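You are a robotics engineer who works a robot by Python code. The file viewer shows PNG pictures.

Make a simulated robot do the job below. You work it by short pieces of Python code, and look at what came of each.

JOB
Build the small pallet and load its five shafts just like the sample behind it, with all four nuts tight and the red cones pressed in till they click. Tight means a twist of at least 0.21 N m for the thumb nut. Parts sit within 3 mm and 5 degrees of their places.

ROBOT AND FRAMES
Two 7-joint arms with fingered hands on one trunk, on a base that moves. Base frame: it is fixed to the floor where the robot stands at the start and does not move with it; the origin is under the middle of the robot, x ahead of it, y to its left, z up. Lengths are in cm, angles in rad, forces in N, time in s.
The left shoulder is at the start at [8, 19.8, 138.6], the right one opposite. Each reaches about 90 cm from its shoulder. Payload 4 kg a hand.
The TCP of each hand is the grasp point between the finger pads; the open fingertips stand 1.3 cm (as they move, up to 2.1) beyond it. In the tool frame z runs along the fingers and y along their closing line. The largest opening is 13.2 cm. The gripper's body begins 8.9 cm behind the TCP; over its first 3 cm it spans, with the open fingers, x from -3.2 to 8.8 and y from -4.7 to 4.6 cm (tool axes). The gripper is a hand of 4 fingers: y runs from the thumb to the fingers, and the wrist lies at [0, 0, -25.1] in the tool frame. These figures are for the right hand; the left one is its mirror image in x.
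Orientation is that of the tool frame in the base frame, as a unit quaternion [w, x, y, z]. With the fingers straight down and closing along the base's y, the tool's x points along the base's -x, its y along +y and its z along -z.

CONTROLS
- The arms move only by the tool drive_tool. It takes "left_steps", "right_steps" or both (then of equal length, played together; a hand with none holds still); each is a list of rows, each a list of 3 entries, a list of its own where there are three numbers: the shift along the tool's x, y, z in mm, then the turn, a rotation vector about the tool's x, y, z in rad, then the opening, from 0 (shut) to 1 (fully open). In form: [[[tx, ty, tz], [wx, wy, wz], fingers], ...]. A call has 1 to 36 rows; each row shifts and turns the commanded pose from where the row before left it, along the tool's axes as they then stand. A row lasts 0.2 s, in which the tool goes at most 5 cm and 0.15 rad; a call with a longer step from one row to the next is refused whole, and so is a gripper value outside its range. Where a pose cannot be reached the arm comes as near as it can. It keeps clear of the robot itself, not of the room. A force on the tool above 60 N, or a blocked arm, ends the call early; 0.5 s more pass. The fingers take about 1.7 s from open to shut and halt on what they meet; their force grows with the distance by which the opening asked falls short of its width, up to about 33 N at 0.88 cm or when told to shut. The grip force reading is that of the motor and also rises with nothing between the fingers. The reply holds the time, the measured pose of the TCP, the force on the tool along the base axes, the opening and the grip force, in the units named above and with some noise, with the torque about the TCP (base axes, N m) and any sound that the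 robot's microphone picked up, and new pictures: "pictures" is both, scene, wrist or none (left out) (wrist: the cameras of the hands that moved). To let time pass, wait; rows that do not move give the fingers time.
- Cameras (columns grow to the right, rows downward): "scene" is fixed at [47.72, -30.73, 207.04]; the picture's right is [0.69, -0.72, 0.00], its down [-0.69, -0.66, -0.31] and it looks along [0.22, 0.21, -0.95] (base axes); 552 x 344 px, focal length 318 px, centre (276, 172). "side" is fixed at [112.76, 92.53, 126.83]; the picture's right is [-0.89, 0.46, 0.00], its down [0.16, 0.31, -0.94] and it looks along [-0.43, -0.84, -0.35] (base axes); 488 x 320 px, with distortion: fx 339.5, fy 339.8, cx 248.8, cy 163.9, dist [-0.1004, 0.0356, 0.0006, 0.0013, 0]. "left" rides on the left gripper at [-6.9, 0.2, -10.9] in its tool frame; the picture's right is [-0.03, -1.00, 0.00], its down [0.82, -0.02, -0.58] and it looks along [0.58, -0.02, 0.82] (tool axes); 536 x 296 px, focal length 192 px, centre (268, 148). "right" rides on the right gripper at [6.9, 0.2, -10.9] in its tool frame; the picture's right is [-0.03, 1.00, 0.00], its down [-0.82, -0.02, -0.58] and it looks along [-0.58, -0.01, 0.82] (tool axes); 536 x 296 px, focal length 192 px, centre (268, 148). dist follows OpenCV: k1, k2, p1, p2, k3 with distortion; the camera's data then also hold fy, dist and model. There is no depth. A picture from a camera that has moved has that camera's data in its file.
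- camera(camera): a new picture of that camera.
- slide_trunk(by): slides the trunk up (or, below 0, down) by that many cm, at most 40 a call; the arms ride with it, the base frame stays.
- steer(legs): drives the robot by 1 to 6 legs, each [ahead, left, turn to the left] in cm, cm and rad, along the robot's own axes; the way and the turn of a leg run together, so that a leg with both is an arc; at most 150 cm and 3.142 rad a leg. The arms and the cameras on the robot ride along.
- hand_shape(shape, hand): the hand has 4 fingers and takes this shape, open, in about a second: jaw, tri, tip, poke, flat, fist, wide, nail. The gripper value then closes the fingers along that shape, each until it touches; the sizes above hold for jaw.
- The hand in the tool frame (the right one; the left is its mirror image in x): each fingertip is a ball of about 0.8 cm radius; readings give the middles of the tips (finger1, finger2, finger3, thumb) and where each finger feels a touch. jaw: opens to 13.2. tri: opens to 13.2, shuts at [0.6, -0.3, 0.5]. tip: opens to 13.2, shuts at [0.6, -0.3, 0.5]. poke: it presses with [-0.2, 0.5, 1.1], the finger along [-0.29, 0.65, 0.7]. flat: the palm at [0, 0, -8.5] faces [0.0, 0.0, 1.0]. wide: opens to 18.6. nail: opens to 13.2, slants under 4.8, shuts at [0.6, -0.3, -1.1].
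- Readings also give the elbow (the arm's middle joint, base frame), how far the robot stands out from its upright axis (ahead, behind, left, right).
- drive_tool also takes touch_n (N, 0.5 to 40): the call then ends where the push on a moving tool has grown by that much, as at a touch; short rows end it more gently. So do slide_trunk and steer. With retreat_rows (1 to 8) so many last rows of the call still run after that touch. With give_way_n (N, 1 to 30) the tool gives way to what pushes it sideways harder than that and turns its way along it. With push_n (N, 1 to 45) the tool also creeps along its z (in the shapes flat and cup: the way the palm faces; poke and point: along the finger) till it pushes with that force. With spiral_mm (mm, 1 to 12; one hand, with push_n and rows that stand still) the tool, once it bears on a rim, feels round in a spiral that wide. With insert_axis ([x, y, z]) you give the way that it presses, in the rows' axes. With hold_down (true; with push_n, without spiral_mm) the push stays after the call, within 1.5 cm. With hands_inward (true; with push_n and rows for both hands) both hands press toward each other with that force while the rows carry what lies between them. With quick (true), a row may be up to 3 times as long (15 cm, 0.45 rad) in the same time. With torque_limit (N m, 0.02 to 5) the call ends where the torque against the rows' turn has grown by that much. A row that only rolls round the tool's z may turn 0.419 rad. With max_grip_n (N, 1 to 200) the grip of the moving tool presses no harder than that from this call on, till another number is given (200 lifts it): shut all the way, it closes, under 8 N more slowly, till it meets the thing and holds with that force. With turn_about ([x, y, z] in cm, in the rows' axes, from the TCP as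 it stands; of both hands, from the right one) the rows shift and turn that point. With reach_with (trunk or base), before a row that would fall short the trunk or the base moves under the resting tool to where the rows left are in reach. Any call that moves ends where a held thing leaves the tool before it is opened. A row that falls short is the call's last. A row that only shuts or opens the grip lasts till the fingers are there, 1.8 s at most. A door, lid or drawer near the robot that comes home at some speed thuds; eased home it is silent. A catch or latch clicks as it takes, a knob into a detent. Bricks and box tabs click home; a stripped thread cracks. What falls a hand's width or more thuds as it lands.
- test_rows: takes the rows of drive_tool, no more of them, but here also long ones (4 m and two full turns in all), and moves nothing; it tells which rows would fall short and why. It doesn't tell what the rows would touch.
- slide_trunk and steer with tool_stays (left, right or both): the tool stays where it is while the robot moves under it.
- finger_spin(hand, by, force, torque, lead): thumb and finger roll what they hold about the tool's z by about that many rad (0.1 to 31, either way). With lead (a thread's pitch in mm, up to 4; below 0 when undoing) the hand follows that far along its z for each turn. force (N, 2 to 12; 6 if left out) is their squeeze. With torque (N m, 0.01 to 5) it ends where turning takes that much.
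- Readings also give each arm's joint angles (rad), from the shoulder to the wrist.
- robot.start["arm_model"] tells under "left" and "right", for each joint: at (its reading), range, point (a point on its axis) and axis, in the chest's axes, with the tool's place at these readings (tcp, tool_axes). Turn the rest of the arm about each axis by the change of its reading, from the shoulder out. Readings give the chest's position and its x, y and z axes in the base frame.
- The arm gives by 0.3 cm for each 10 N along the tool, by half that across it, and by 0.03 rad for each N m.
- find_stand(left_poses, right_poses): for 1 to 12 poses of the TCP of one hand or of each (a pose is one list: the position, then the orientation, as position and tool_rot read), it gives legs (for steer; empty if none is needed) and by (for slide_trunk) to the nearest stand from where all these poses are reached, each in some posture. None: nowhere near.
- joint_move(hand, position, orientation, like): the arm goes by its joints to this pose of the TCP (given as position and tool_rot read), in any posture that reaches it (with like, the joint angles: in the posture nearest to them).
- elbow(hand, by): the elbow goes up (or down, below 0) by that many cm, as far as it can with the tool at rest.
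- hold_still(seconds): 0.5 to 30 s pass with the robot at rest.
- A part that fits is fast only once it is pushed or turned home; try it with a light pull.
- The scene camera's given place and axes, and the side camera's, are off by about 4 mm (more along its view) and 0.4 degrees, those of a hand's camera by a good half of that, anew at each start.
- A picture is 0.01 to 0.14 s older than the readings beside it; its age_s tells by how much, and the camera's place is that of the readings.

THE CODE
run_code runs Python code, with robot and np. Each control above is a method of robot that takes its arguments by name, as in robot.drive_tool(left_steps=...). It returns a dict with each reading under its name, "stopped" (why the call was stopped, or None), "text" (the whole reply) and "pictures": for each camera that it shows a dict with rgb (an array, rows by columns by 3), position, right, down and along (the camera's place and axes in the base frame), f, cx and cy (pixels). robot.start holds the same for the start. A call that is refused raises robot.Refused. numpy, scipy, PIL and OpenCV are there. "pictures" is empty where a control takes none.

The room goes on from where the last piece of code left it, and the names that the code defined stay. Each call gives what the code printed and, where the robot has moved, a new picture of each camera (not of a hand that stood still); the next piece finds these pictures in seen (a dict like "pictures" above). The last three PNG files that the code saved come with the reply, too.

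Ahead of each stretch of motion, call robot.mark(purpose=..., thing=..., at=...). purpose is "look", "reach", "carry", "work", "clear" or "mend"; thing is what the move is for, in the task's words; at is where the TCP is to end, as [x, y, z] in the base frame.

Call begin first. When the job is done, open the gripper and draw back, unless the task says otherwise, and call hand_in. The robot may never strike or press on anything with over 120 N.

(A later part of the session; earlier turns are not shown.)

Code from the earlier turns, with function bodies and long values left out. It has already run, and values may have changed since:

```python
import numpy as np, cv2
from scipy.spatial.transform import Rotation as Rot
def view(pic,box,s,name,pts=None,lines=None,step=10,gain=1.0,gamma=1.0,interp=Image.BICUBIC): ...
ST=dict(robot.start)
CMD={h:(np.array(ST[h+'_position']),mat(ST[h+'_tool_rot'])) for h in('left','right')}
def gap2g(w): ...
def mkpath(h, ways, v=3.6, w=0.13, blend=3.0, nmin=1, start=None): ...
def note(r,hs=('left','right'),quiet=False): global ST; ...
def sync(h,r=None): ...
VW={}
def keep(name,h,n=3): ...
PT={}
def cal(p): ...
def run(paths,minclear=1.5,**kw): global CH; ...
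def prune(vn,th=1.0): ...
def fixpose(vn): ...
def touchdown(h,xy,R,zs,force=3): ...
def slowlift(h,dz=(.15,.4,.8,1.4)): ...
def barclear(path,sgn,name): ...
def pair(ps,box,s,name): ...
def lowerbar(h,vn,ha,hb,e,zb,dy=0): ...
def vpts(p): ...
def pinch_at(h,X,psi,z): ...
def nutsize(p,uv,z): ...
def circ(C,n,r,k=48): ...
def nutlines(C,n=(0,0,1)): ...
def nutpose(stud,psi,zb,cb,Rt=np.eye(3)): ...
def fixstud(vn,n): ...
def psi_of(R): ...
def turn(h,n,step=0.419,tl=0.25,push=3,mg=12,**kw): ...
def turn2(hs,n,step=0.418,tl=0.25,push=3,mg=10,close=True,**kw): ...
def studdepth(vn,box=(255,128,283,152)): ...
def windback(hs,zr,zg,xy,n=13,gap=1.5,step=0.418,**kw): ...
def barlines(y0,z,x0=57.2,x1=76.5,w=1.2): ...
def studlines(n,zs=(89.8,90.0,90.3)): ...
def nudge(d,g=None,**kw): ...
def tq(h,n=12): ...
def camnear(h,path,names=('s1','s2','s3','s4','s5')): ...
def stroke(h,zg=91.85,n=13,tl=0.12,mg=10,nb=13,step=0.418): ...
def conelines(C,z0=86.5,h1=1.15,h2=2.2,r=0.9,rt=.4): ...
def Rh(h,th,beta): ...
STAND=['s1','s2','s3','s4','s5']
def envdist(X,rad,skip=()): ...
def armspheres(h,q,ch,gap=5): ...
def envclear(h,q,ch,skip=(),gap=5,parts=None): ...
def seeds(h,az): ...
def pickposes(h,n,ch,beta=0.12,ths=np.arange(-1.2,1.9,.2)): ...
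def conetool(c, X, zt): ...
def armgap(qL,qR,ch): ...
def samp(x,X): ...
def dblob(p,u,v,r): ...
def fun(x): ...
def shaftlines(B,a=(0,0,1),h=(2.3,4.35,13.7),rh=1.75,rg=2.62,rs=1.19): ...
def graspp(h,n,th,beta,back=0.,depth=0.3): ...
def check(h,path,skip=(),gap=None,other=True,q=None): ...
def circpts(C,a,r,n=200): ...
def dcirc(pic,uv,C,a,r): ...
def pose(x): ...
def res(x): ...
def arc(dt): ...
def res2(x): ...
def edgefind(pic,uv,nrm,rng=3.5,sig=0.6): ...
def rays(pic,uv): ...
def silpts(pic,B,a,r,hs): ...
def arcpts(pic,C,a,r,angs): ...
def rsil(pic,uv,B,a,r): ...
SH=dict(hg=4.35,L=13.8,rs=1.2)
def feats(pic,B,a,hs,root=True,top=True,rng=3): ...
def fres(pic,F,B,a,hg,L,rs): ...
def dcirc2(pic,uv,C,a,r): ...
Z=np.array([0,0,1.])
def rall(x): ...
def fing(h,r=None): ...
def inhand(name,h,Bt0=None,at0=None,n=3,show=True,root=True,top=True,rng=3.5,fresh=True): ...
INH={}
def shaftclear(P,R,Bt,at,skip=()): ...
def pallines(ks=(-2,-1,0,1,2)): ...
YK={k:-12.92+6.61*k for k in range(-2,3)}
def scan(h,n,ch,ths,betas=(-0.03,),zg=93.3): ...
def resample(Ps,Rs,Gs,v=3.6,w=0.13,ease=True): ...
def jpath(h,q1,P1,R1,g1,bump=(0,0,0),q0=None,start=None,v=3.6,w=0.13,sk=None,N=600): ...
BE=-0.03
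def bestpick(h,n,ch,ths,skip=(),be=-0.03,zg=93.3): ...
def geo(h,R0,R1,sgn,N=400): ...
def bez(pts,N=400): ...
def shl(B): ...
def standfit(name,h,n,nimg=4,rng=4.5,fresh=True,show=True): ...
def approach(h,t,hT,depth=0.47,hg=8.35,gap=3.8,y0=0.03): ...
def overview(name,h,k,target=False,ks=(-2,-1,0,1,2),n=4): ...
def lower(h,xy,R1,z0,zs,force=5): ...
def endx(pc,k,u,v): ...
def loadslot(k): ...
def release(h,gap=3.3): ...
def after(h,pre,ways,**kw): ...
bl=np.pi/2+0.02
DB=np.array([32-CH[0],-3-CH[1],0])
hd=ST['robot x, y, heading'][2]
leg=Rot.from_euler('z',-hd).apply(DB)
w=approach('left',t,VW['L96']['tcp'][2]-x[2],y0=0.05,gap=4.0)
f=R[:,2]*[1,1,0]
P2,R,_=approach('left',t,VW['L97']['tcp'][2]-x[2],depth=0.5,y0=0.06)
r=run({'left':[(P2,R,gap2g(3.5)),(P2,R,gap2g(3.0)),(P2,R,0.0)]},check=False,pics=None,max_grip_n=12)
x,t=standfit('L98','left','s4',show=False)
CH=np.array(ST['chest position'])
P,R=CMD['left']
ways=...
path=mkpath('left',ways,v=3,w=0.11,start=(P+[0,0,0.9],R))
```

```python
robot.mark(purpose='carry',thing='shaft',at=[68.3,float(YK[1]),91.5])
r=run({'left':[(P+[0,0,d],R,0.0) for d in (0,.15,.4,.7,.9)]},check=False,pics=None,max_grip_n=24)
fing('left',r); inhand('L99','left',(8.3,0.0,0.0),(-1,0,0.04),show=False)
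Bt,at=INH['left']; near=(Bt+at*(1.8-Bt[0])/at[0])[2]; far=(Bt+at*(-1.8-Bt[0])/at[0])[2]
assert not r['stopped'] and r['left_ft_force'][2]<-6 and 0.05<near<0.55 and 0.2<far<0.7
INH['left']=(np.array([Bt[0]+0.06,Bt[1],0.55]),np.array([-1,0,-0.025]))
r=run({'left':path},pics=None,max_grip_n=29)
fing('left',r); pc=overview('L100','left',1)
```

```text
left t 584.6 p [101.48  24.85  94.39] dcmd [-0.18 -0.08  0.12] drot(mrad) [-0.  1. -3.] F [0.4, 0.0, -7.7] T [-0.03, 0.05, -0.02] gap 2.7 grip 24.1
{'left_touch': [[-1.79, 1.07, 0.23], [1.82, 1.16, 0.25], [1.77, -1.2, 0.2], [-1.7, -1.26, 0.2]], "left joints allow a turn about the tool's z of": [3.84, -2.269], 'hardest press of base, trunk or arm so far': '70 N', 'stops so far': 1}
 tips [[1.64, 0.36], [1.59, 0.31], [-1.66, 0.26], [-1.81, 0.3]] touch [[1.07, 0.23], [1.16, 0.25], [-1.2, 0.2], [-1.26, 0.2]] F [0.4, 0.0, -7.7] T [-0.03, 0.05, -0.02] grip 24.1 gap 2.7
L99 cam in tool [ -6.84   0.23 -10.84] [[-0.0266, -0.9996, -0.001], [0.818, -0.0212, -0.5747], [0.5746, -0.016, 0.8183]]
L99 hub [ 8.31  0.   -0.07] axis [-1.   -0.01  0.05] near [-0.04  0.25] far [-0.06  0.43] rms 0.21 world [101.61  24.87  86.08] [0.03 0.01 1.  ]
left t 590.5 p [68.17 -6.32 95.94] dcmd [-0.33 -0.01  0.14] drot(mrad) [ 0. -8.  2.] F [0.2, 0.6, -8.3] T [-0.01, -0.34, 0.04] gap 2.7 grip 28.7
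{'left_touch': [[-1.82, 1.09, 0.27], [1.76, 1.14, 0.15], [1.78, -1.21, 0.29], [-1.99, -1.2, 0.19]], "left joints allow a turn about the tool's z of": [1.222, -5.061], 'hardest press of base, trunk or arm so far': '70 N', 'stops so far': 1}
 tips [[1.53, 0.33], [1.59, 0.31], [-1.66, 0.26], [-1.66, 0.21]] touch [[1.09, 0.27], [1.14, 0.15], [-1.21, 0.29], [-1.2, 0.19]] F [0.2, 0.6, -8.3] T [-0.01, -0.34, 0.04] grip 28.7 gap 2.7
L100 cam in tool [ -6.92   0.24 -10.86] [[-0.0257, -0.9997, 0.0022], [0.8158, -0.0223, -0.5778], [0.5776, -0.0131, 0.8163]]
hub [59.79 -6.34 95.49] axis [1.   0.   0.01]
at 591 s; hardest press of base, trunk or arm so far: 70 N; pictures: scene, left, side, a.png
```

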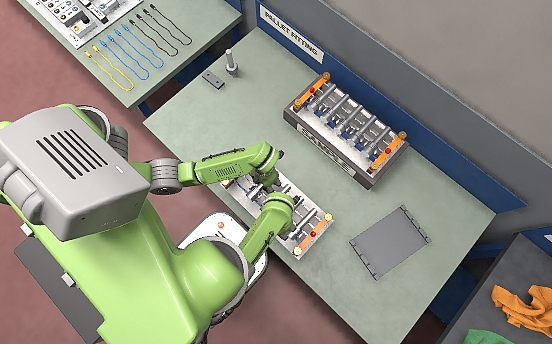

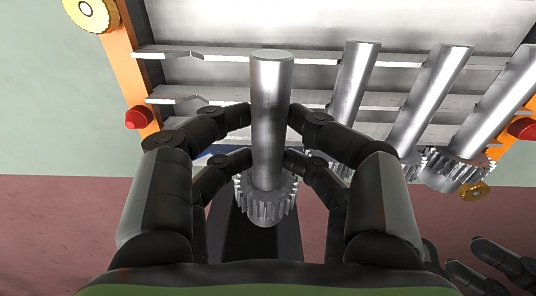

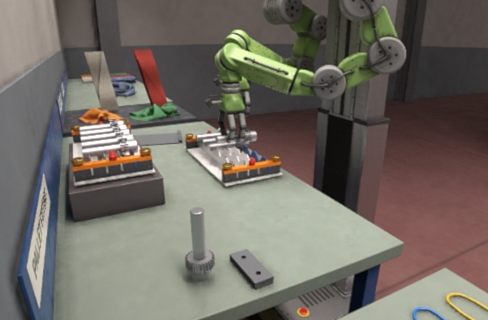

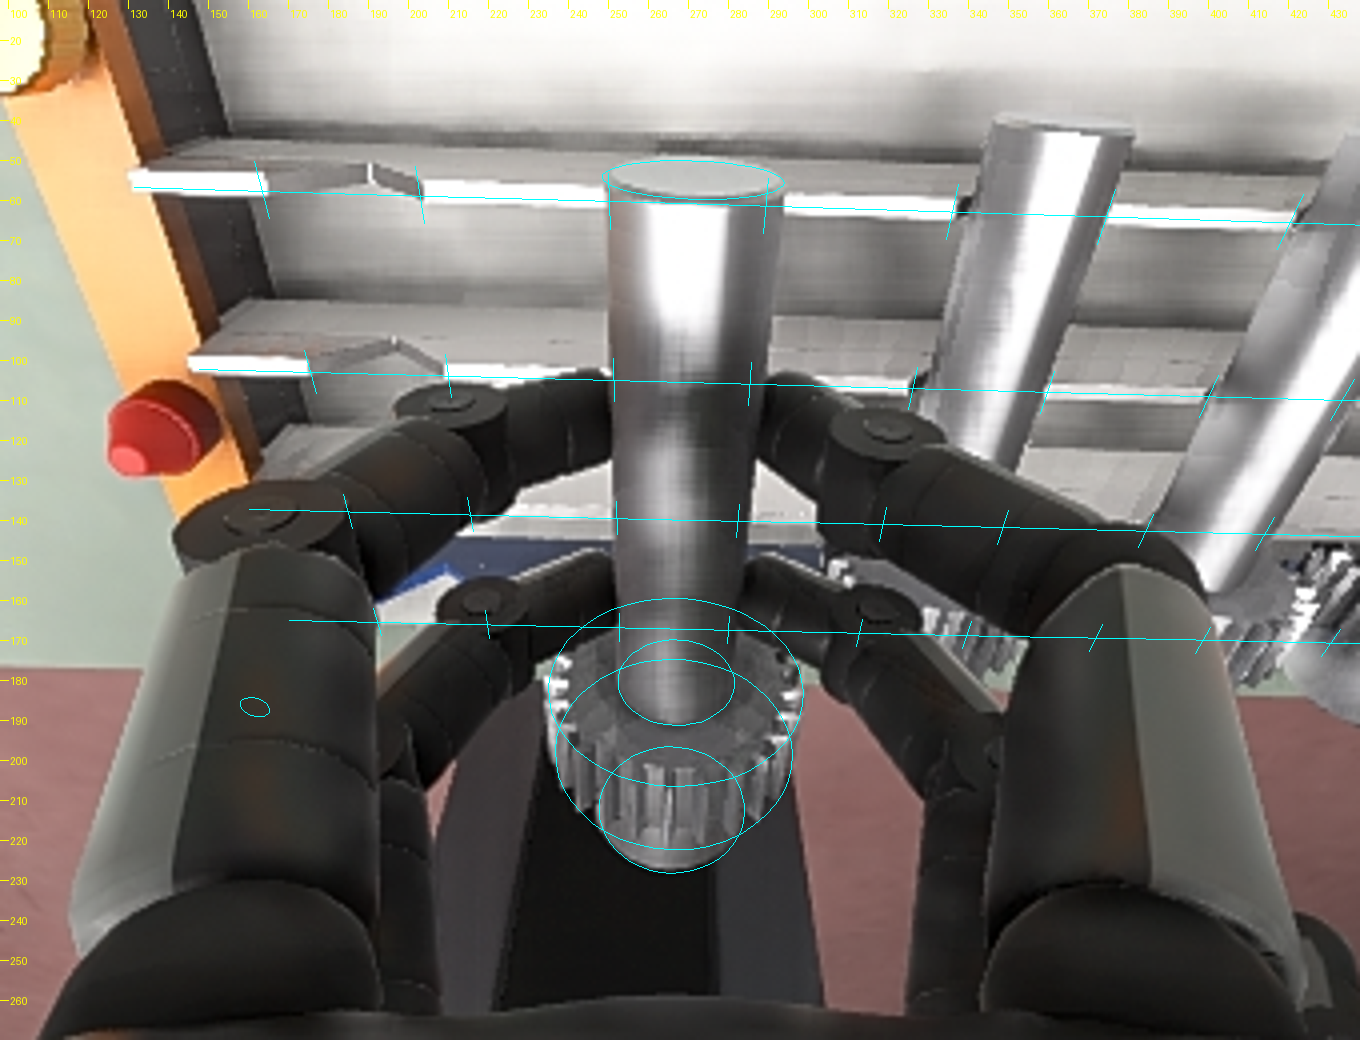

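```python
P,R=CMD['left']; xy=P[:2]+np.array([0.22,0.05])
r=lower('left',xy,Rh('left',0.005,np.pi/2+0.03),ST['left_position'][2],[95.4,94.9,94.4,93.9,93.4,92.9,92.5,92.15,91.9,91.7,91.55,91.4,91.28,91.16,91.04,90.92,90.8])
fing('left',r); pc=overview('L101','left',1,target=True,ks=(1,2))
```

```text
left t 593.9 p [68.53 -6.4  91.63] dcmd [-0.19 -0.14  0.83] drot(mrad) [ 2.  4. -1.] F [0.9, 0.9, -6.1] T [0.04, -0.14, -0.05] gap 2.56 grip 29.4
STOPPED stopped in row 14 (left hand): the force on the tool changed by as much as was asked; the commanded pose now lies on the row's line, as far along as the tool got
{'left_touch': [[-1.85, 1.0, 0.2], [1.9, 1.19, 0.13], [1.75, -1.24, 0.28], [-1.81, -1.3, 0.2]], "left joints allow a turn about the tool's z of": [1.396, -5.061], 'hardest press of base, trunk or arm so far': '70 N', 'stops so far': 1, 'stopped in row 14 (left hand)': "the force on the tool changed by as much as was asked; the commanded pose now lies on the row's line, as far along as the tool got"}
 tips [[1.32, 0.24], [1.39, 0.14], [-1.38, 0.15], [-1.57, 0.34]] touch [[1.0, 0.2], [1.19, 0.13], [-1.24, 0.28], [-1.3, 0.2]] F [0.9, 0.9, -6.1] T [0.04, -0.14, -0.05] grip 29.4 gap 2.56
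L101 cam in tool [ -6.87   0.23 -10.89] [[-0.0249, -0.9997, -0.0001], [0.816, -0.0203, -0.5776], [0.5774, -0.0145, 0.8163]]
hub [60.15 -6.43 91.36] axis [ 1.    0.   -0.01]
at 594 s; hardest press of base, trunk or arm so far: 70 N; pictures: scene, left, side, a.png
```

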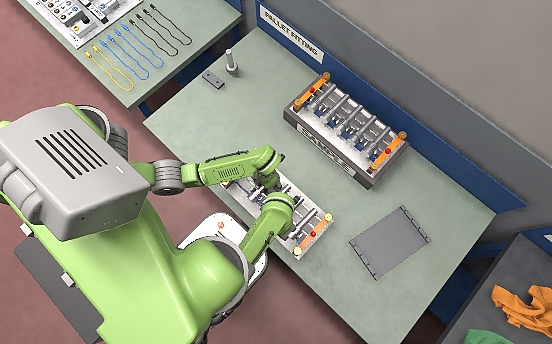

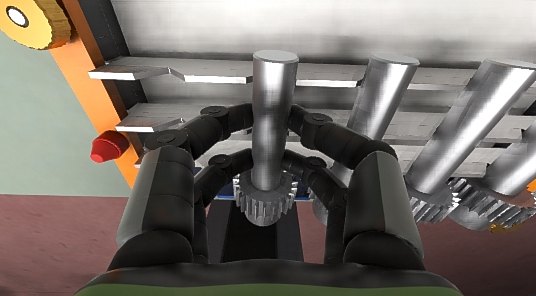

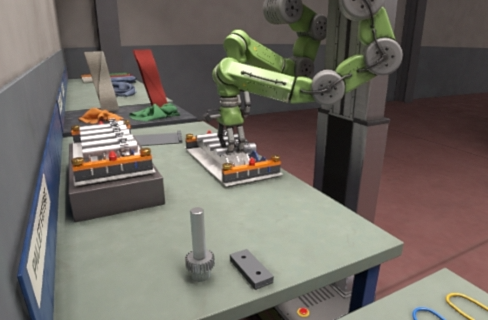

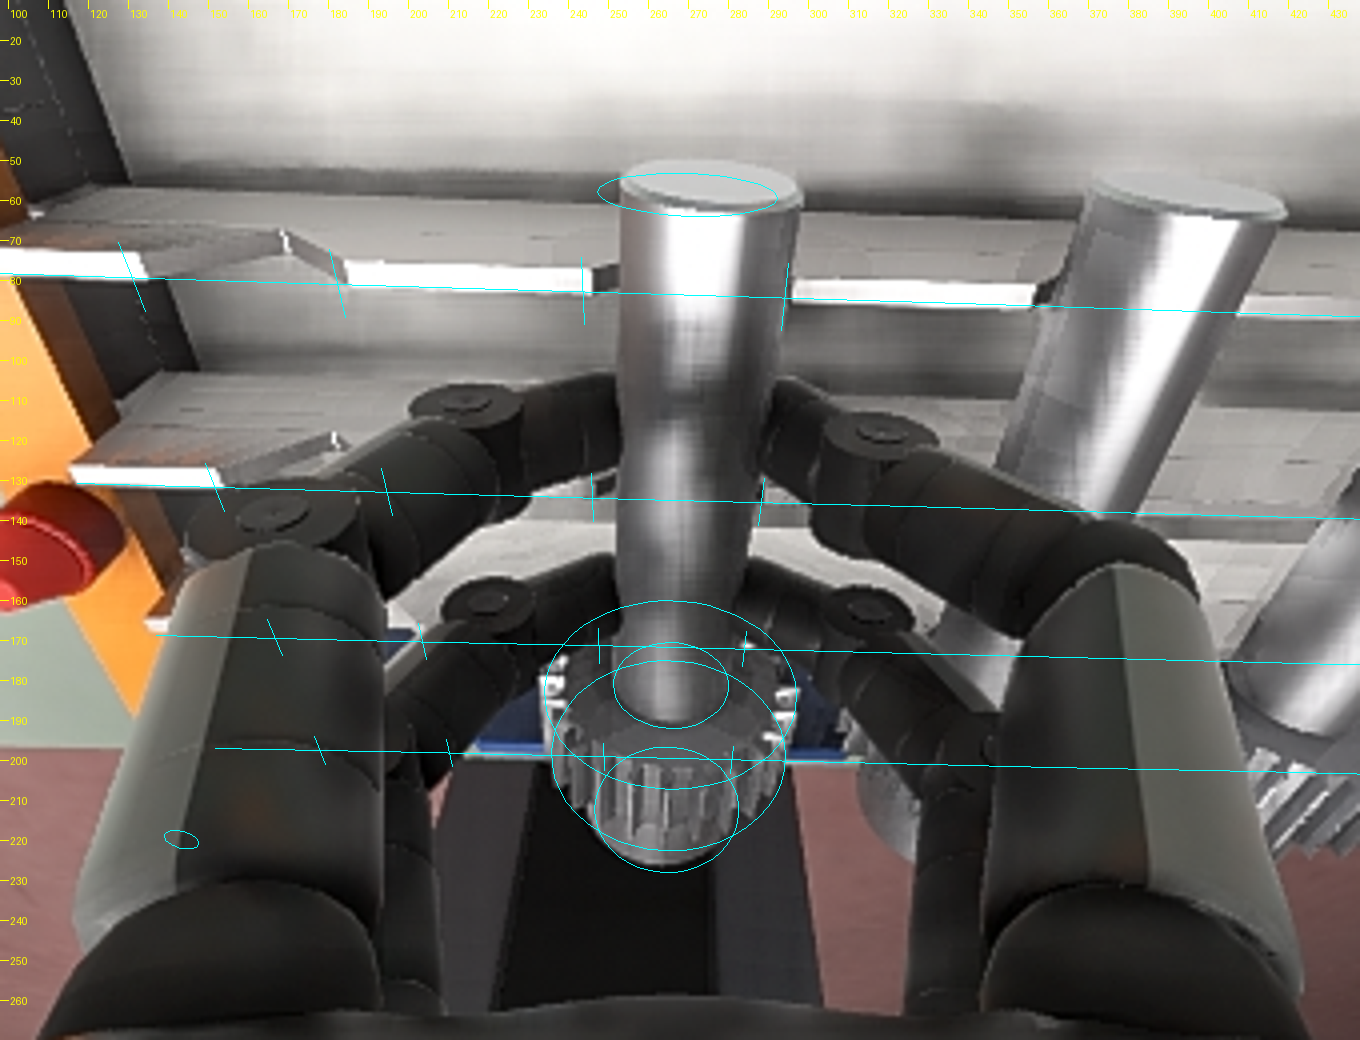

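```python
loadslot(1)
P,R=CMD['left']; P3=P+np.array([0,0.15,-0.15])
r=run({'left':[(P+[0,0.12,-0.03],R,0.0),(P3,R,0.0),(P3,R,0.0)]},check=False,pics=None); fing('left',r)
P,R=CMD['left']
robot.mark(purpose='clear',thing='shaft',at=[float(x) for x in P+[0,0,6]])
r=run({'left':after('left',release('left'),[(P+[0,0,6],R,None)],v=2.8,blend=1.5)},pics=None)
p=keep('L102','left',3); pc=cal(p)
view(pc,(168,10,468,230),4,'b.png',lines=shaftlines([59.96,YK[1],91.24],(1,0,0),h=(2.3,SH['hg'],SH['L']),rs=SH['rs'])+pallines((2,1)),gamma=0.9)
CH=np.array(ST['chest position'])
Pg,Rg=graspp('left','s3',0.92,BE,depth=0.0); Pp=Pg-Rg[:,2]*3.6+[0,0,1.3]+[0.2,0,0]
path=mkpath('left',[(np.array([77,8,100]),Rh('left',0.35,1.5),None),(np.array([89,28,98.5]),Rh('left',0.85,0.7),gap2g(4.6)),(Pp,Rg,gap2g(4.6))],v=3.8,w=0.13)
o=check('left',path)
```

```text
left t 594.6 p [68.42 -6.2  91.6 ] dcmd [-0.3  -0.09  0.26] drot(mrad) [0. 6. 3.] F [1.4, -1.4, -3.5] T [-0.02, 0.02, 0.14] gap 2.52 grip 28.9
{'left_touch': [[-1.75, 0.99, 0.2], [1.94, 1.16, 0.27], [1.82, -1.23, 0.29], [-1.7, -1.25, 0.22]], "left joints allow a turn about the tool's z of": [1.396, -5.061], 'hardest press of base, trunk or arm so far': '70 N', 'stops so far': 1}
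 tips [[1.32, 0.24], [1.39, 0.14], [-1.38, 0.15], [-1.57, 0.34]] touch [[0.99, 0.2], [1.16, 0.27], [-1.23, 0.29], [-1.25, 0.22]] F [1.4, -1.4, -3.5] T [-0.02, 0.02, 0.14] grip 28.9 gap 2.52
left t 598.5 p [68.27 -6.01 97.29] dcmd [-0.45  0.1  -0.05] drot(mrad) [-4. -6. -3.] F [0.1, 0.0, -0.1] T [0.02, -0.04, 0.0] gap 3.19 grip 0.0
{"left joints allow a turn about the tool's z of": [1.222, -5.061], 'hardest press of base, trunk or arm so far': '70 N', 'stops so far': 1}
L102 cam in tool [ -7.07   0.21 -10.93] [[-0.0266, -0.9997, 0.002], [0.8143, -0.0228, -0.58], [0.5799, -0.0138, 0.8146]]
0 [69.3 -5.2 97.5] [-0.62 -0.49  1.41  0.98  2.18  2.48 -1.89] e0.000 col 9.8 env 3.7 k1 finger arms 6.9
1 [70.9 -2.4 98. ] [-0.55 -0.51  1.43  1.    2.17  2.48 -1.9 ] e0.000 col 9.1 env 4.2 k1 finger arms 9.7
2 [72.8  0.8 98.6] [-0.46 -0.53  1.45  1.01  2.16  2.48 -1.91] e0.000 col 8.1 env 5.6 k1 finger arms 13.4
3 [74.7  4.1 99.3] [-0.36 -0.53  1.46  1.01  2.15  2.47 -1.92] e0.000 col 7.0 env 6.2 barL finger arms 17.2
4 [76.5  7.2 99.8] [-0.28 -0.51  1.45  1.02  2.15  2.45 -1.92] e0.000 col 5.9 env 6.7 barL finger arms 20.1
5 [78.3 10.1 99.8] [-0.24 -0.5   1.41  1.07  2.14  2.37 -1.86] e0.000 col 5.3 env 6.6 barL finger arms 21.6
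6 [79.9 12.9 99.6] [-0.22 -0.51  1.34  1.15  2.13  2.25 -1.76] e0.000 col 5.0 env 7.2 barL finger arms 22.3
7 [81.6 15.6 99.4] [-0.19 -0.5   1.27  1.2   2.12  2.13 -1.66] e0.000 col 4.8 env 9.0 barL finger arms 23.0
8 [83.2 18.4 99.2] [-0.17 -0.48  1.2   1.24  2.11  2.   -1.55] e0.000 col 4.6 env 9.6 sample finger arms 23.9
9 [84.9 21.2 99. ] [-0.15 -0.45  1.12  1.26  2.09  1.87 -1.43] e0.000 col 4.5 env 9.6 sample finger arms 24.6
10 [86.6 23.9 98.8] [-0.13 -0.41  1.05  1.27  2.06  1.73 -1.29] e0.000 col 4.6 env 10.1 sample finger arms 25.0
11 [88.2 26.6 98.6] [-0.1  -0.37  0.97  1.25  2.02  1.6  -1.15] e0.000 col 4.9 env 10.8 sample finger arms 25.2
12 [89.5 28.9 98.1] [-0.09 -0.32  0.88  1.23  1.96  1.46 -1.  ] e0.000 col 5.4 env 10.6 table finger arms 25.2
13 [90.5 30.9 97.4] [-0.08 -0.28  0.79  1.2   1.86  1.31 -0.83] e0.000 col 5.9 env 9.2 holder finger arms 25.2
14 [91.5 32.7 96.7] [-0.06 -0.23  0.68  1.15  1.72  1.19 -0.64] e0.000 col 6.8 env 7.3 holder finger arms 25.5
15 [92.4 34.6 96. ] [-0.03 -0.14  0.56  1.09  1.54  1.09 -0.41] e0.000 col 8.1 env 5.5 holder finger arms 26.0
16 [93.4 36.5 95.3] [-0.   -0.02  0.42  0.99  1.3   1.05 -0.15] e0.000 col 10.2 env 4.2 holder finger arms 26.6
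17 [94.3 38.1 94.7] [0.03 0.12 0.27 0.88 1.05 1.07 0.08] e0.000 col 12.6 env 3.1 s3 finger arms 26.4
18 [94.6 38.6 94.5] [0.04 0.18 0.22 0.82 0.96 1.1  0.17] e0.000 col 13.6 env 2.6 s3 finger arms 26.5
every row is in reach
at 598 s; hardest press of base, trunk or arm so far: 70 N; pictures: scene, left, side, b.png
```

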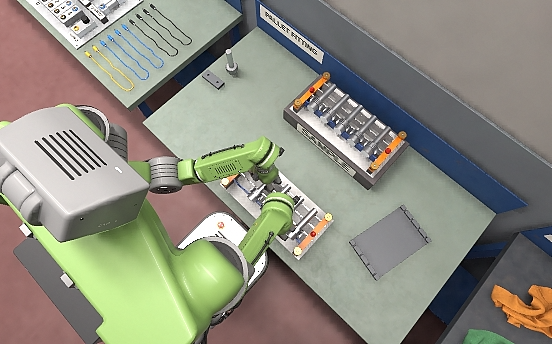

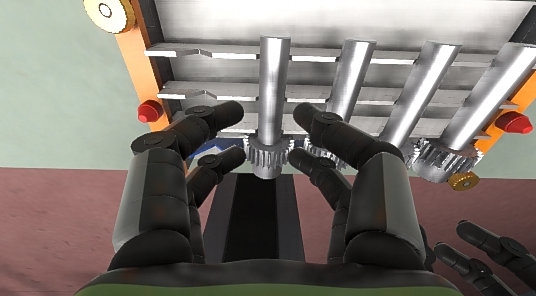

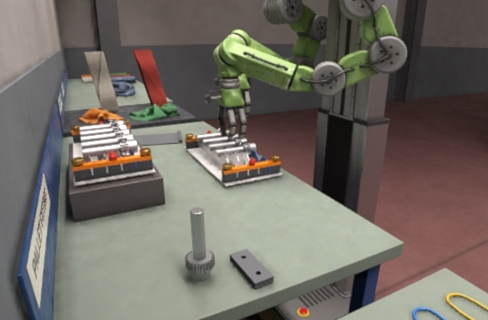

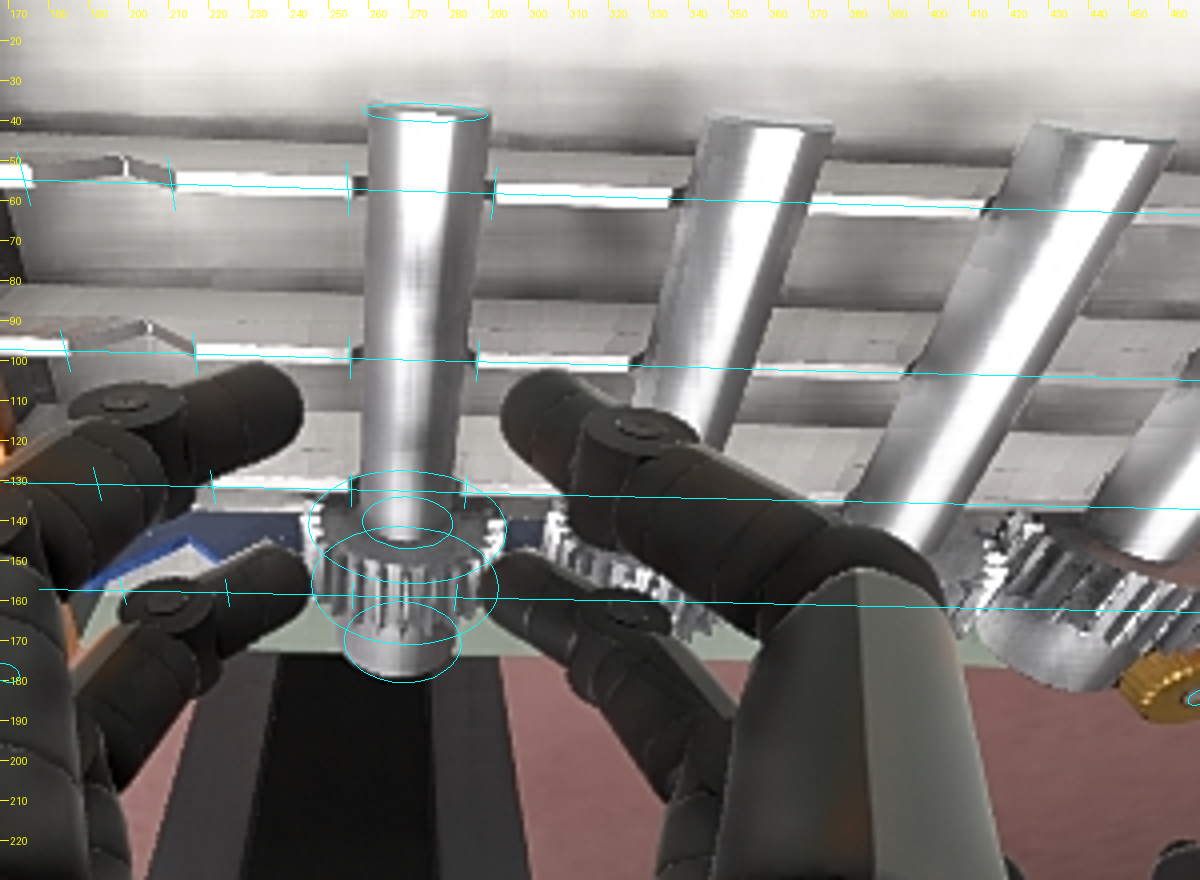

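```python
robot.mark(purpose='reach',thing='shaft',at=[float(x) for x in Pg])
r=run({'left':path},pics=None,max_grip_n=200)
x,t=standfit('L103','left','s3',rng=5)
```

```text
left t 603.5 p [94.38 38.42 94.63] dcmd [-0.17 -0.22  0.15] drot(mrad) [ 2.  1. -1.] F [-0.2, -0.3, -0.4] T [0.03, 0.0, 0.0] gap 4.53 grip 0.1
{"left joints allow a turn about the tool's z of": [3.316, -2.793], 'hardest press of base, trunk or arm so far': '70 N', 'stops so far': 1}
L103 cam in tool [ -6.71   0.25 -10.65] [[-0.0258, -0.9996, 0.0003], [0.8157, -0.0212, -0.5781], [0.5779, -0.0146, 0.816]]
L103 base [96.94 42.03 85.19] old [96.83 41.9  85.02] axis at TCP height (tool) [0.14 0.16 4.42] h of TCP 9.44 med 0.1 {'sil': 40, 'root': 7, 'top': 7}
at 604 s; hardest press of base, trunk or arm so far: 70 N; pictures: scene, left, side, a.png
```

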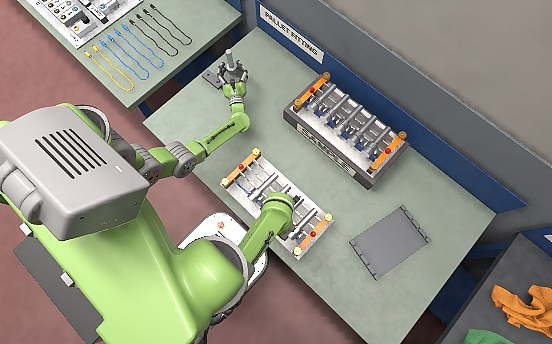

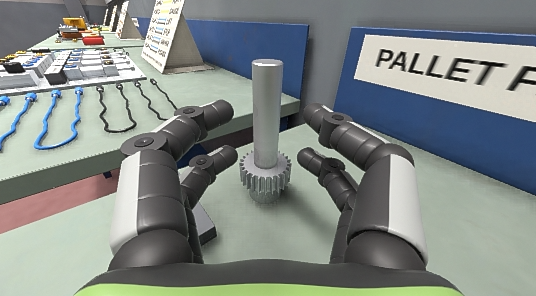

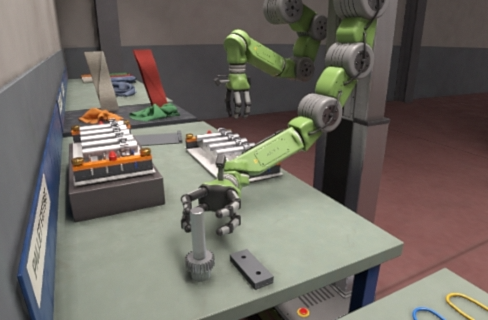

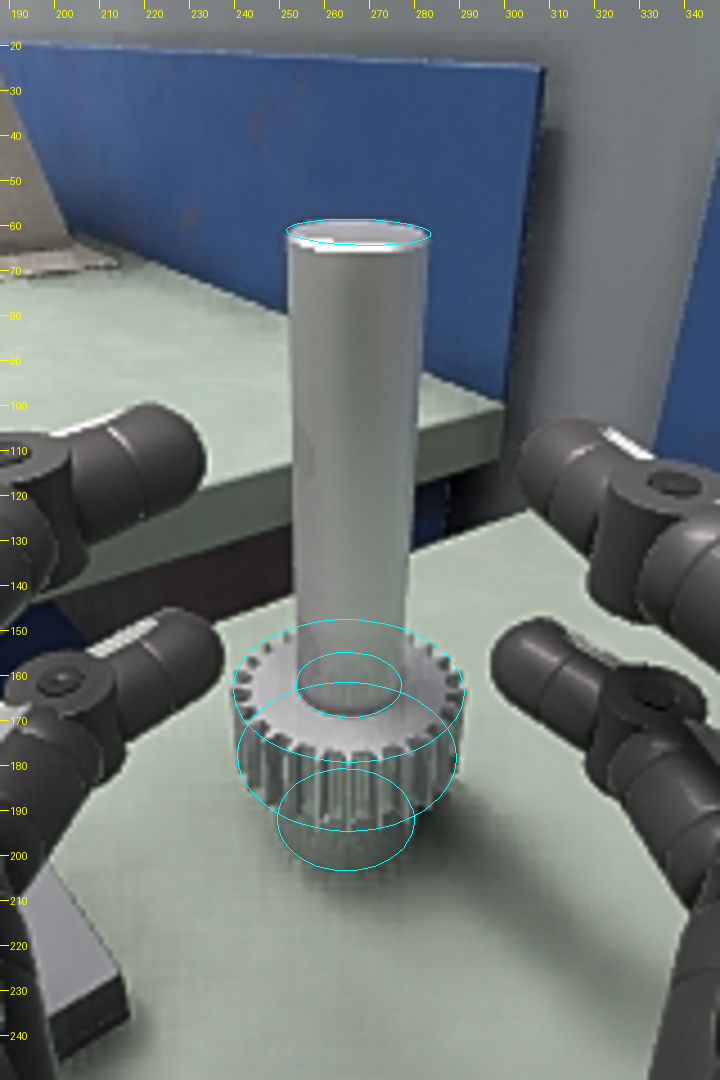

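```python
PT['s3'][:2]=x[:2]
w=approach('left',t,VW['L103']['tcp'][2]-x[2],y0=0.05,depth=0.42)
path=mkpath('left',[w],v=1.6,blend=1.5); o=check('left',path,skip=('s3',))
r=run({'left':path},pics=None)
x,t=standfit('L104','left','s3'); print(ST['left_fingertips'],(VW['L104']['R'].T@Z).round(3))
```

```text
0 [94.9 39.2 94.3] [0.06 0.2  0.21 0.8  0.95 1.09 0.19] e0.000 col 14.1 env 2.7 holder finger arms 26.6
1 [95.7 40.2 93.9] [0.08 0.26 0.17 0.74 0.91 1.08 0.24] e0.000 col 15.1 env 2.2 holder finger arms 26.9
2 [96.5 41.4 93.6] [0.11 0.33 0.13 0.68 0.87 1.07 0.3 ] e0.000 col 16.4 env 1.8 holder finger arms 27.4
3 [96.9 41.9 93.4] [0.12 0.37 0.11 0.64 0.85 1.07 0.33] e0.000 col 17.0 env 1.7 holder finger arms 27.6
every row is in reach
left t 604.8 p [96.66 41.69 93.58] dcmd [-0.23 -0.2   0.19] drot(mrad) [ 2.  1. -1.] F [0.7, -0.2, -0.1] T [-0.01, -0.04, 0.0] gap 3.74 grip 0.2
{"left joints allow a turn about the tool's z of": [3.491, -2.618], 'hardest press of base, trunk or arm so far': '70 N', 'stops so far': 1}
L104 cam in tool [ -6.85   0.14 -10.69] [[-0.0255, -0.9997, 0.0017], [0.8166, -0.0218, -0.577], [0.5768, -0.0133, 0.8168]]
L104 base [96.88 42.07 85.12] old [96.94 42.03 85.02] axis at TCP height (tool) [0.01 0.05 0.43] h of TCP 8.46 med 0.24 {'sil': 40, 'root': 7, 'top': 7}
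[[-1.83, 2.64, 0.35], [1.83, 2.62, 0.46], [1.75, -2.58, 0.52], [-1.82, -2.61, 0.44]] [-1.    0.    0.03]
at 605 s; hardest press of base, trunk or arm so far: 70 N; pictures: scene, left, side, a.png
```

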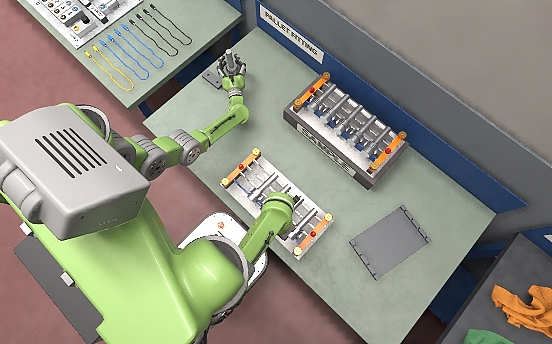

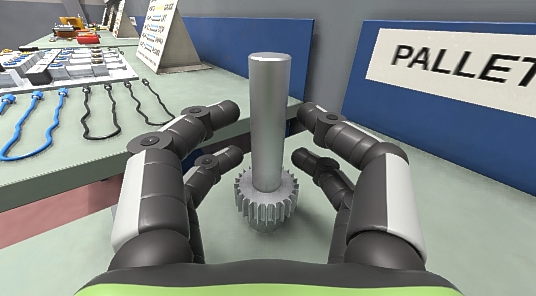

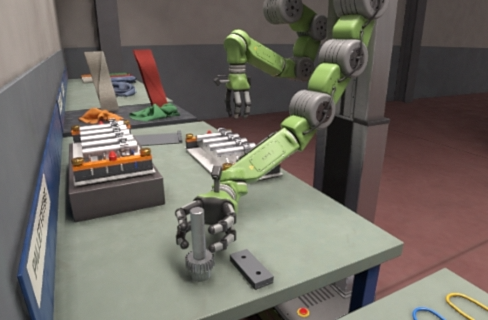

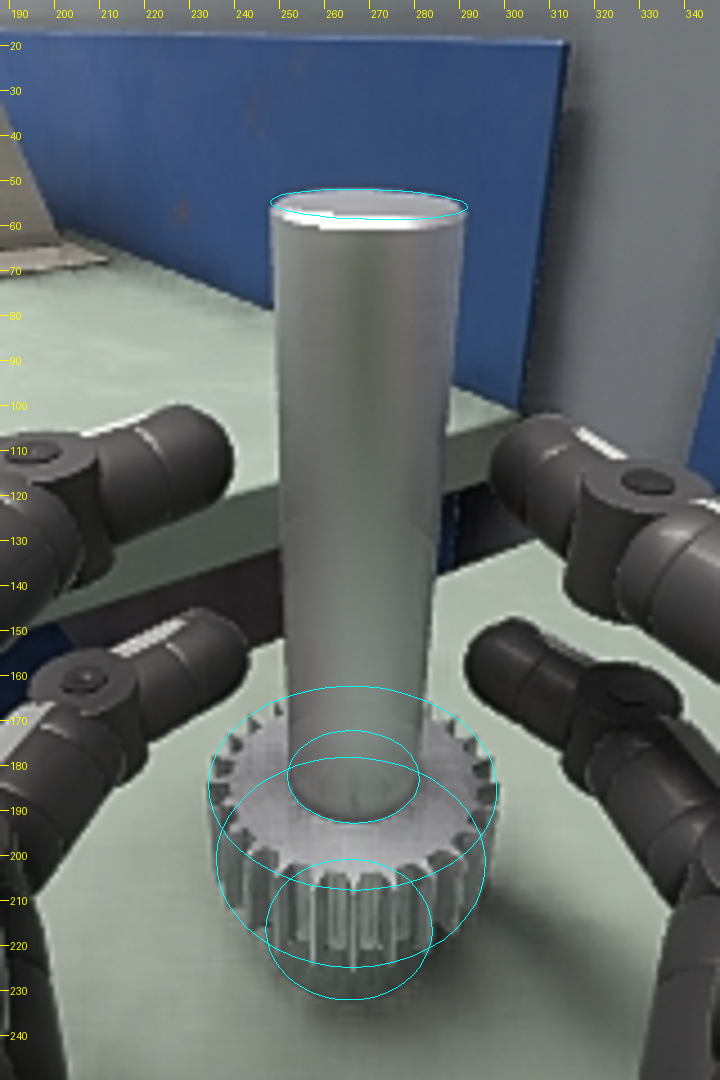

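```python
P2,R,_=approach('left',t,VW['L104']['tcp'][2]-x[2],depth=0.49,y0=0.06,hg=8.42)
r=run({'left':[(P2,R,gap2g(3.1)),(P2,R,0.0)]},check=False,pics=None,max_grip_n=12)
fing('left',r); x,t=standfit('L105','left','s3',show=False)
STAND.remove('s3'); CH=np.array(ST['chest position'])
P,R=CMD['left']; bl=np.pi/2+0.025
ways=[(np.array([95.8,38.5,95.9]),Rh('left',0.9,0.25),0.0),(np.array([90.5,28,97.0]),Rh('left',0.65,1.0),0.0),(np.array([83,17,98.0]),Rh('left',0.25,bl),0.0),(np.array([72,5,97.9]),Rh('left',0.0,bl),0.0),(np.array([68.8,YK[2],96.2]),Rh('left',0,bl),0.0)]
path=mkpath('left',ways,v=3,w=0.11,start=(P+[0,0,0.9],R))
o=check('left',[(P+[0,0,.9],R,0.)]+path,gap=2.4); print([shaftclear(p,Rp,*INH['left']) for p,Rp,g in path])
```

```text
left t 606.5 p [96.86 41.8  93.59] dcmd [-0.   -0.04  0.24] drot(mrad) [2. 1. 2.] F [1.3, 0.1, -0.3] T [0.0, -0.02, 0.0] gap 2.13 grip 11.9
{'left_touch': [[-1.81, 1.3, 0.38], [1.87, 1.27, 0.45], [1.75, -1.14, 0.48], [-1.81, -1.13, 0.54]], "left joints allow a turn about the tool's z of": [3.491, -2.618], 'hardest press of base, trunk or arm so far': '70 N', 'stops so far': 1}
 tips [[1.86, 0.59], [1.76, 0.4], [-1.57, 0.36], [-1.58, 0.45]] touch [[1.3, 0.38], [1.27, 0.45], [-1.14, 0.48], [-1.13, 0.54]] F [1.3, 0.1, -0.3] T [0.0, -0.02, 0.0] grip 11.9 gap 2.13
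L105 cam in tool [ -6.88   0.28 -10.87] [[-0.026, -0.9997, -0.002], [0.8164, -0.02, -0.5773], [0.5769, -0.0166, 0.8167]]
L105 base [96.98 42.18 85.22] old [96.94 42.03 85.02] axis at TCP height (tool) [0.01 0.14 0.38] h of TCP 8.37 med 0.22 {'sil': 39, 'root': 7, 'top': 7}
0 [96.9 41.8 94.3] [0.12 0.32 0.15 0.7  0.89 1.05 0.28] e0.000 col 16.2 env 2.6 holder finger arms 27.5
1 [96.7 41.5 94.4] [0.11 0.26 0.2  0.74 0.98 1.02 0.21] e0.000 col 15.3 env 2.9 holder finger arms 27.3
2 [96.4 40.4 95. ] [ 0.09  0.14  0.34  0.84  1.21  0.96 -0.  ] e0.000 col 13.2 env 3.8 holder finger arms 27.0
3 [96.  39.1 95.6] [ 0.07  0.03  0.48  0.92  1.45  0.96 -0.24] e0.000 col 11.3 env 5.0 holder finger arms 26.9
4 [95.4 37.8 96. ] [ 0.06 -0.06  0.6   0.97  1.66  0.99 -0.46] e0.000 col 9.7 env 5.3 holder finger arms 27.0
5 [94.7 36.4 96.1] [ 0.05 -0.14  0.71  1.01  1.83  1.03 -0.66] e0.000 col 8.4 env 5.8 holder finger arms 27.2
6 [94.  34.9 96.3] [ 0.05 -0.2   0.81  1.03  1.98  1.11 -0.84] e0.000 col 7.3 env 6.5 holder finger arms 27.3
7 [93.3 33.5 96.4] [ 0.05 -0.25  0.89  1.05  2.09  1.19 -1.01] e0.000 col 6.6 env 7.3 holder finger arms 27.5
8 [92.5 32.1 96.6] [ 0.05 -0.27  0.96  1.05  2.19  1.3  -1.15] e0.000 col 6.2 env 8.4 holder finger arms 27.7
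9 [91.8 30.6 96.7] [ 0.05 -0.29  1.03  1.05  2.26  1.41 -1.28] e0.000 col 5.9 env 9.3 table finger arms 27.8
10 [91.1 29.2 96.9] [ 0.06 -0.29  1.08  1.03  2.31  1.52 -1.39] e0.000 col 5.9 env 9.6 table finger arms 27.9
11 [90.3 27.7 97. ] [ 0.07 -0.29  1.13  1.    2.35  1.64 -1.5 ] e0.000 col 6.0 env 9.8 table finger arms 28.1
12 [89.2 26.1 97.2] [ 0.06 -0.29  1.18  0.97  2.36  1.75 -1.62] e0.000 col 5.9 env 10.1 table finger arms 28.2
13 [88.1 24.5 97.3] [ 0.06 -0.29  1.23  0.93  2.36  1.87 -1.73] e0.000 col 5.9 env 10.3 table finger arms 28.1
14 [87.  22.8 97.5] [ 0.05 -0.28  1.28  0.87  2.35  1.98 -1.84] e0.000 col 6.1 env 9.7 sample finger arms 28.0
15 [85.8 21.1 97.6] [ 0.04 -0.26  1.32  0.81  2.34  2.08 -1.94] e0.000 col 6.3 env 9.1 sample finger arms 27.9
16 [84.7 19.5 97.8] [ 0.03 -0.24  1.35  0.74  2.32  2.19 -2.04] e0.000 col 6.7 env 8.8 sample finger arms 27.7
17 [83.6 17.9 97.9] [ 0.01 -0.21  1.39  0.66  2.3   2.28 -2.13] e0.000 col 7.1 env 8.9 sample finger arms 27.3
18 [82. 16. 98.] [-0.02 -0.25  1.43  0.64  2.28  2.34 -2.19] e0.000 col 6.5 env 8.8 barL finger arms 26.9
19 [80.1 13.8 98. ] [-0.07 -0.34  1.49  0.68  2.27  2.36 -2.19] e0.000 col 5.1 env 6.8 barL finger arms 26.6
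20 [78.1 11.7 98. ] [-0.13 -0.44  1.54  0.74  2.26  2.37 -2.19] e0.000 col 4.4 env 5.5 barL finger arms 25.0
21 [76.1  9.5 97.9] [-0.19 -0.53  1.57  0.8   2.26  2.38 -2.17] e0.000 col 4.7 env 5.0 barL finger arms 22.0
22 [74.2  7.4 97.9] [-0.26 -0.61  1.6   0.85  2.25  2.38 -2.15] e0.000 col 5.7 env 4.9 barL finger arms 19.1
23 [72.3  5.2 97.8] [-0.33 -0.67  1.61  0.9   2.25  2.38 -2.12] e0.000 col 6.6 env 4.8 barL finger arms 16.3
24 [70.6  2.9 97.2] [-0.41 -0.7   1.59  0.95  2.26  2.38 -2.05] e0.000 col 7.6 env 3.7 coneL finger arms 13.6
25 [69.3  1.  96.4] [-0.48 -0.71  1.56  0.98  2.27  2.36 -1.97] e0.000 col 8.4 env 3.3 coneL finger arms 11.5
26 [68.8  0.3 96.2] [-0.5  -0.71  1.55  0.99  2.28  2.36 -1.94] e0.000 col 8.6 env 3.0 g1 finger arms 10.8
every row is in reach
[(0.1, 'table', 1), (0.6, 'table', 1), (1.3, 'table', 1), (1.8, 'table', 1), (2.1, 'table', 1), (2.6, 'table', 1), (3.1, 'table', 1), (3.6, 'table', 1), (4.3, 'table', 1), (4.9, 'table', 1), (5.7, 'table', 1), (6.4, 'table', 1), (7.1, 'table', 1), (7.8, 'table', 3.3), (8.4, 'table', 3.3), (9.0, 'table', 3.3), (8.3, 'barL', 3.3), (7.0, 'barL', 3.3), (5.5, 'barL', 3.3), (4.3, 'barL', 3.3), (3.5, 'barL', 3.3), (2.6, 'coneL', 3.3), (2.3, 'coneL', 3.3), (2.1, 'coneL', 3.3), (2.3, 'pallet', 3.3), (1.6, 'g1', 3.3)]
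at 607 s; hardest press of base, trunk or arm so far: 70 N; pictures: scene, left, side
```

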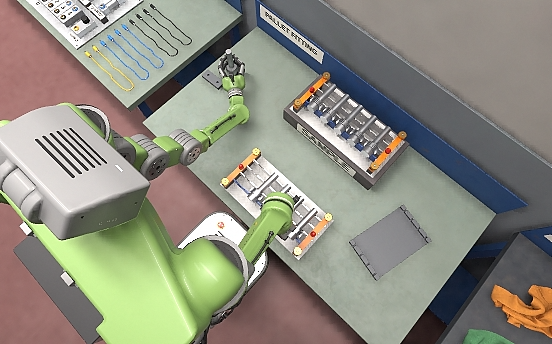

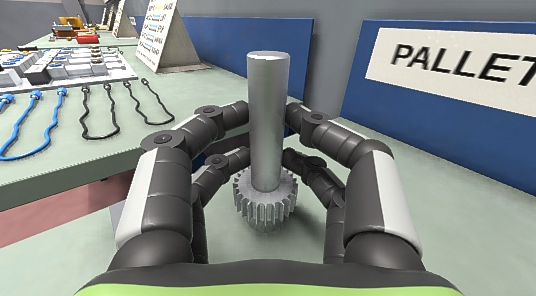

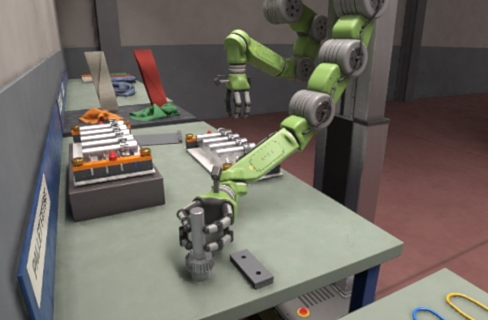

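```python
robot.mark(purpose='carry',thing='shaft',at=[68.3,float(YK[2]),91.5])
r=run({'left':[(P+[0,0,d],R,0.0) for d in (0,.15,.4,.7,.9)]},check=False,pics=None,max_grip_n=24)
fing('left',r); inhand('L106','left',(8.4,0.1,0.0),(-1,0,0.04),show=False)
Bt,at=INH['left']; near=(Bt+at*(1.8-Bt[0])/at[0])[2]; far=(Bt+at*(-1.8-Bt[0])/at[0])[2]
tz=np.mean([c[2] for c in r['left_touch']]); print(tz)
assert not r['stopped'] and r['left_ft_force'][2]<-6 and 0.1<near<0.4 and 0.25<far<0.6 and tz<0.42
INH['left']=(np.array([Bt[0]+0.06,Bt[1],0.55]),np.array([-1,0,-0.025]))
r=run({'left':path},pics=None,max_grip_n=29)
fing('left',r); pc=overview('L107','left',2)
```

```text
left t 608.7 p [96.7  41.69 94.4 ] dcmd [-0.16 -0.15  0.15] drot(mrad) [-1.  3.  0.] F [-0.1, -1.4, -7.7] T [-0.03, -0.01, 0.0] gap 2.07 grip 24.4
{'left_touch': [[-1.79, 1.3, 0.4], [1.82, 1.24, 0.46], [1.85, -1.03, 0.26], [-1.78, -1.15, 0.38]], "left joints allow a turn about the tool's z of": [3.491, -2.793], 'hardest press of base, trunk or arm so far': '70 N', 'stops so far': 1}
 tips [[1.84, 0.43], [1.8, 0.44], [-1.58, 0.29], [-1.6, 0.41]] touch [[1.3, 0.4], [1.24, 0.46], [-1.03, 0.26], [-1.15, 0.38]] F [-0.1, -1.4, -7.7] T [-0.03, -0.01, 0.0] grip 24.4 gap 2.07
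L106 cam in tool [ -6.99   0.2  -10.68] [[-0.0242, -0.9997, -0.0006], [0.816, -0.0194, -0.5777], [0.5775, -0.0145, 0.8162]]
L106 hub [ 8.4   0.1  -0.13] axis [-1.    0.01  0.06] near [0.14 0.25] far [0.17 0.46] rms 0.17 world [96.67 41.84 86.  ] [0.01 0.03 1.  ]
0.375
left t 615.1 p [68.63  0.2  96.32] dcmd [-0.17 -0.1   0.12] drot(mrad) [-2. -3.  0.] F [0.1, 0.0, -8.5] T [-0.02, -0.3, -0.02] gap 2.07 grip 28.7
{'left_touch': [[-1.8, 1.32, 0.34], [1.81, 1.28, 0.42], [1.84, -1.16, 0.45], [-1.87, -1.03, 0.31]], "left joints allow a turn about the tool's z of": [1.047, -5.236], 'hardest press of base, trunk or arm so far': '70 N', 'stops so far': 1}
 tips [[1.71, 0.46], [1.8, 0.44], [-1.58, 0.29], [-1.49, 0.34]] touch [[1.32, 0.34], [1.28, 0.42], [-1.16, 0.45], [-1.03, 0.31]] F [0.1, 0.0, -8.5] T [-0.02, -0.3, -0.02] grip 28.7 gap 2.07
L107 cam in tool [ -6.9    0.23 -10.95] [[-0.0255, -0.9997, 0.0021], [0.8158, -0.0221, -0.578], [0.5778, -0.0131, 0.816]]
hub [60.16  0.3  95.96] axis [1. 0. 0.]
at 615 s; hardest press of base, trunk or arm so far: 70 N; pictures: scene, left, side, a.png
```

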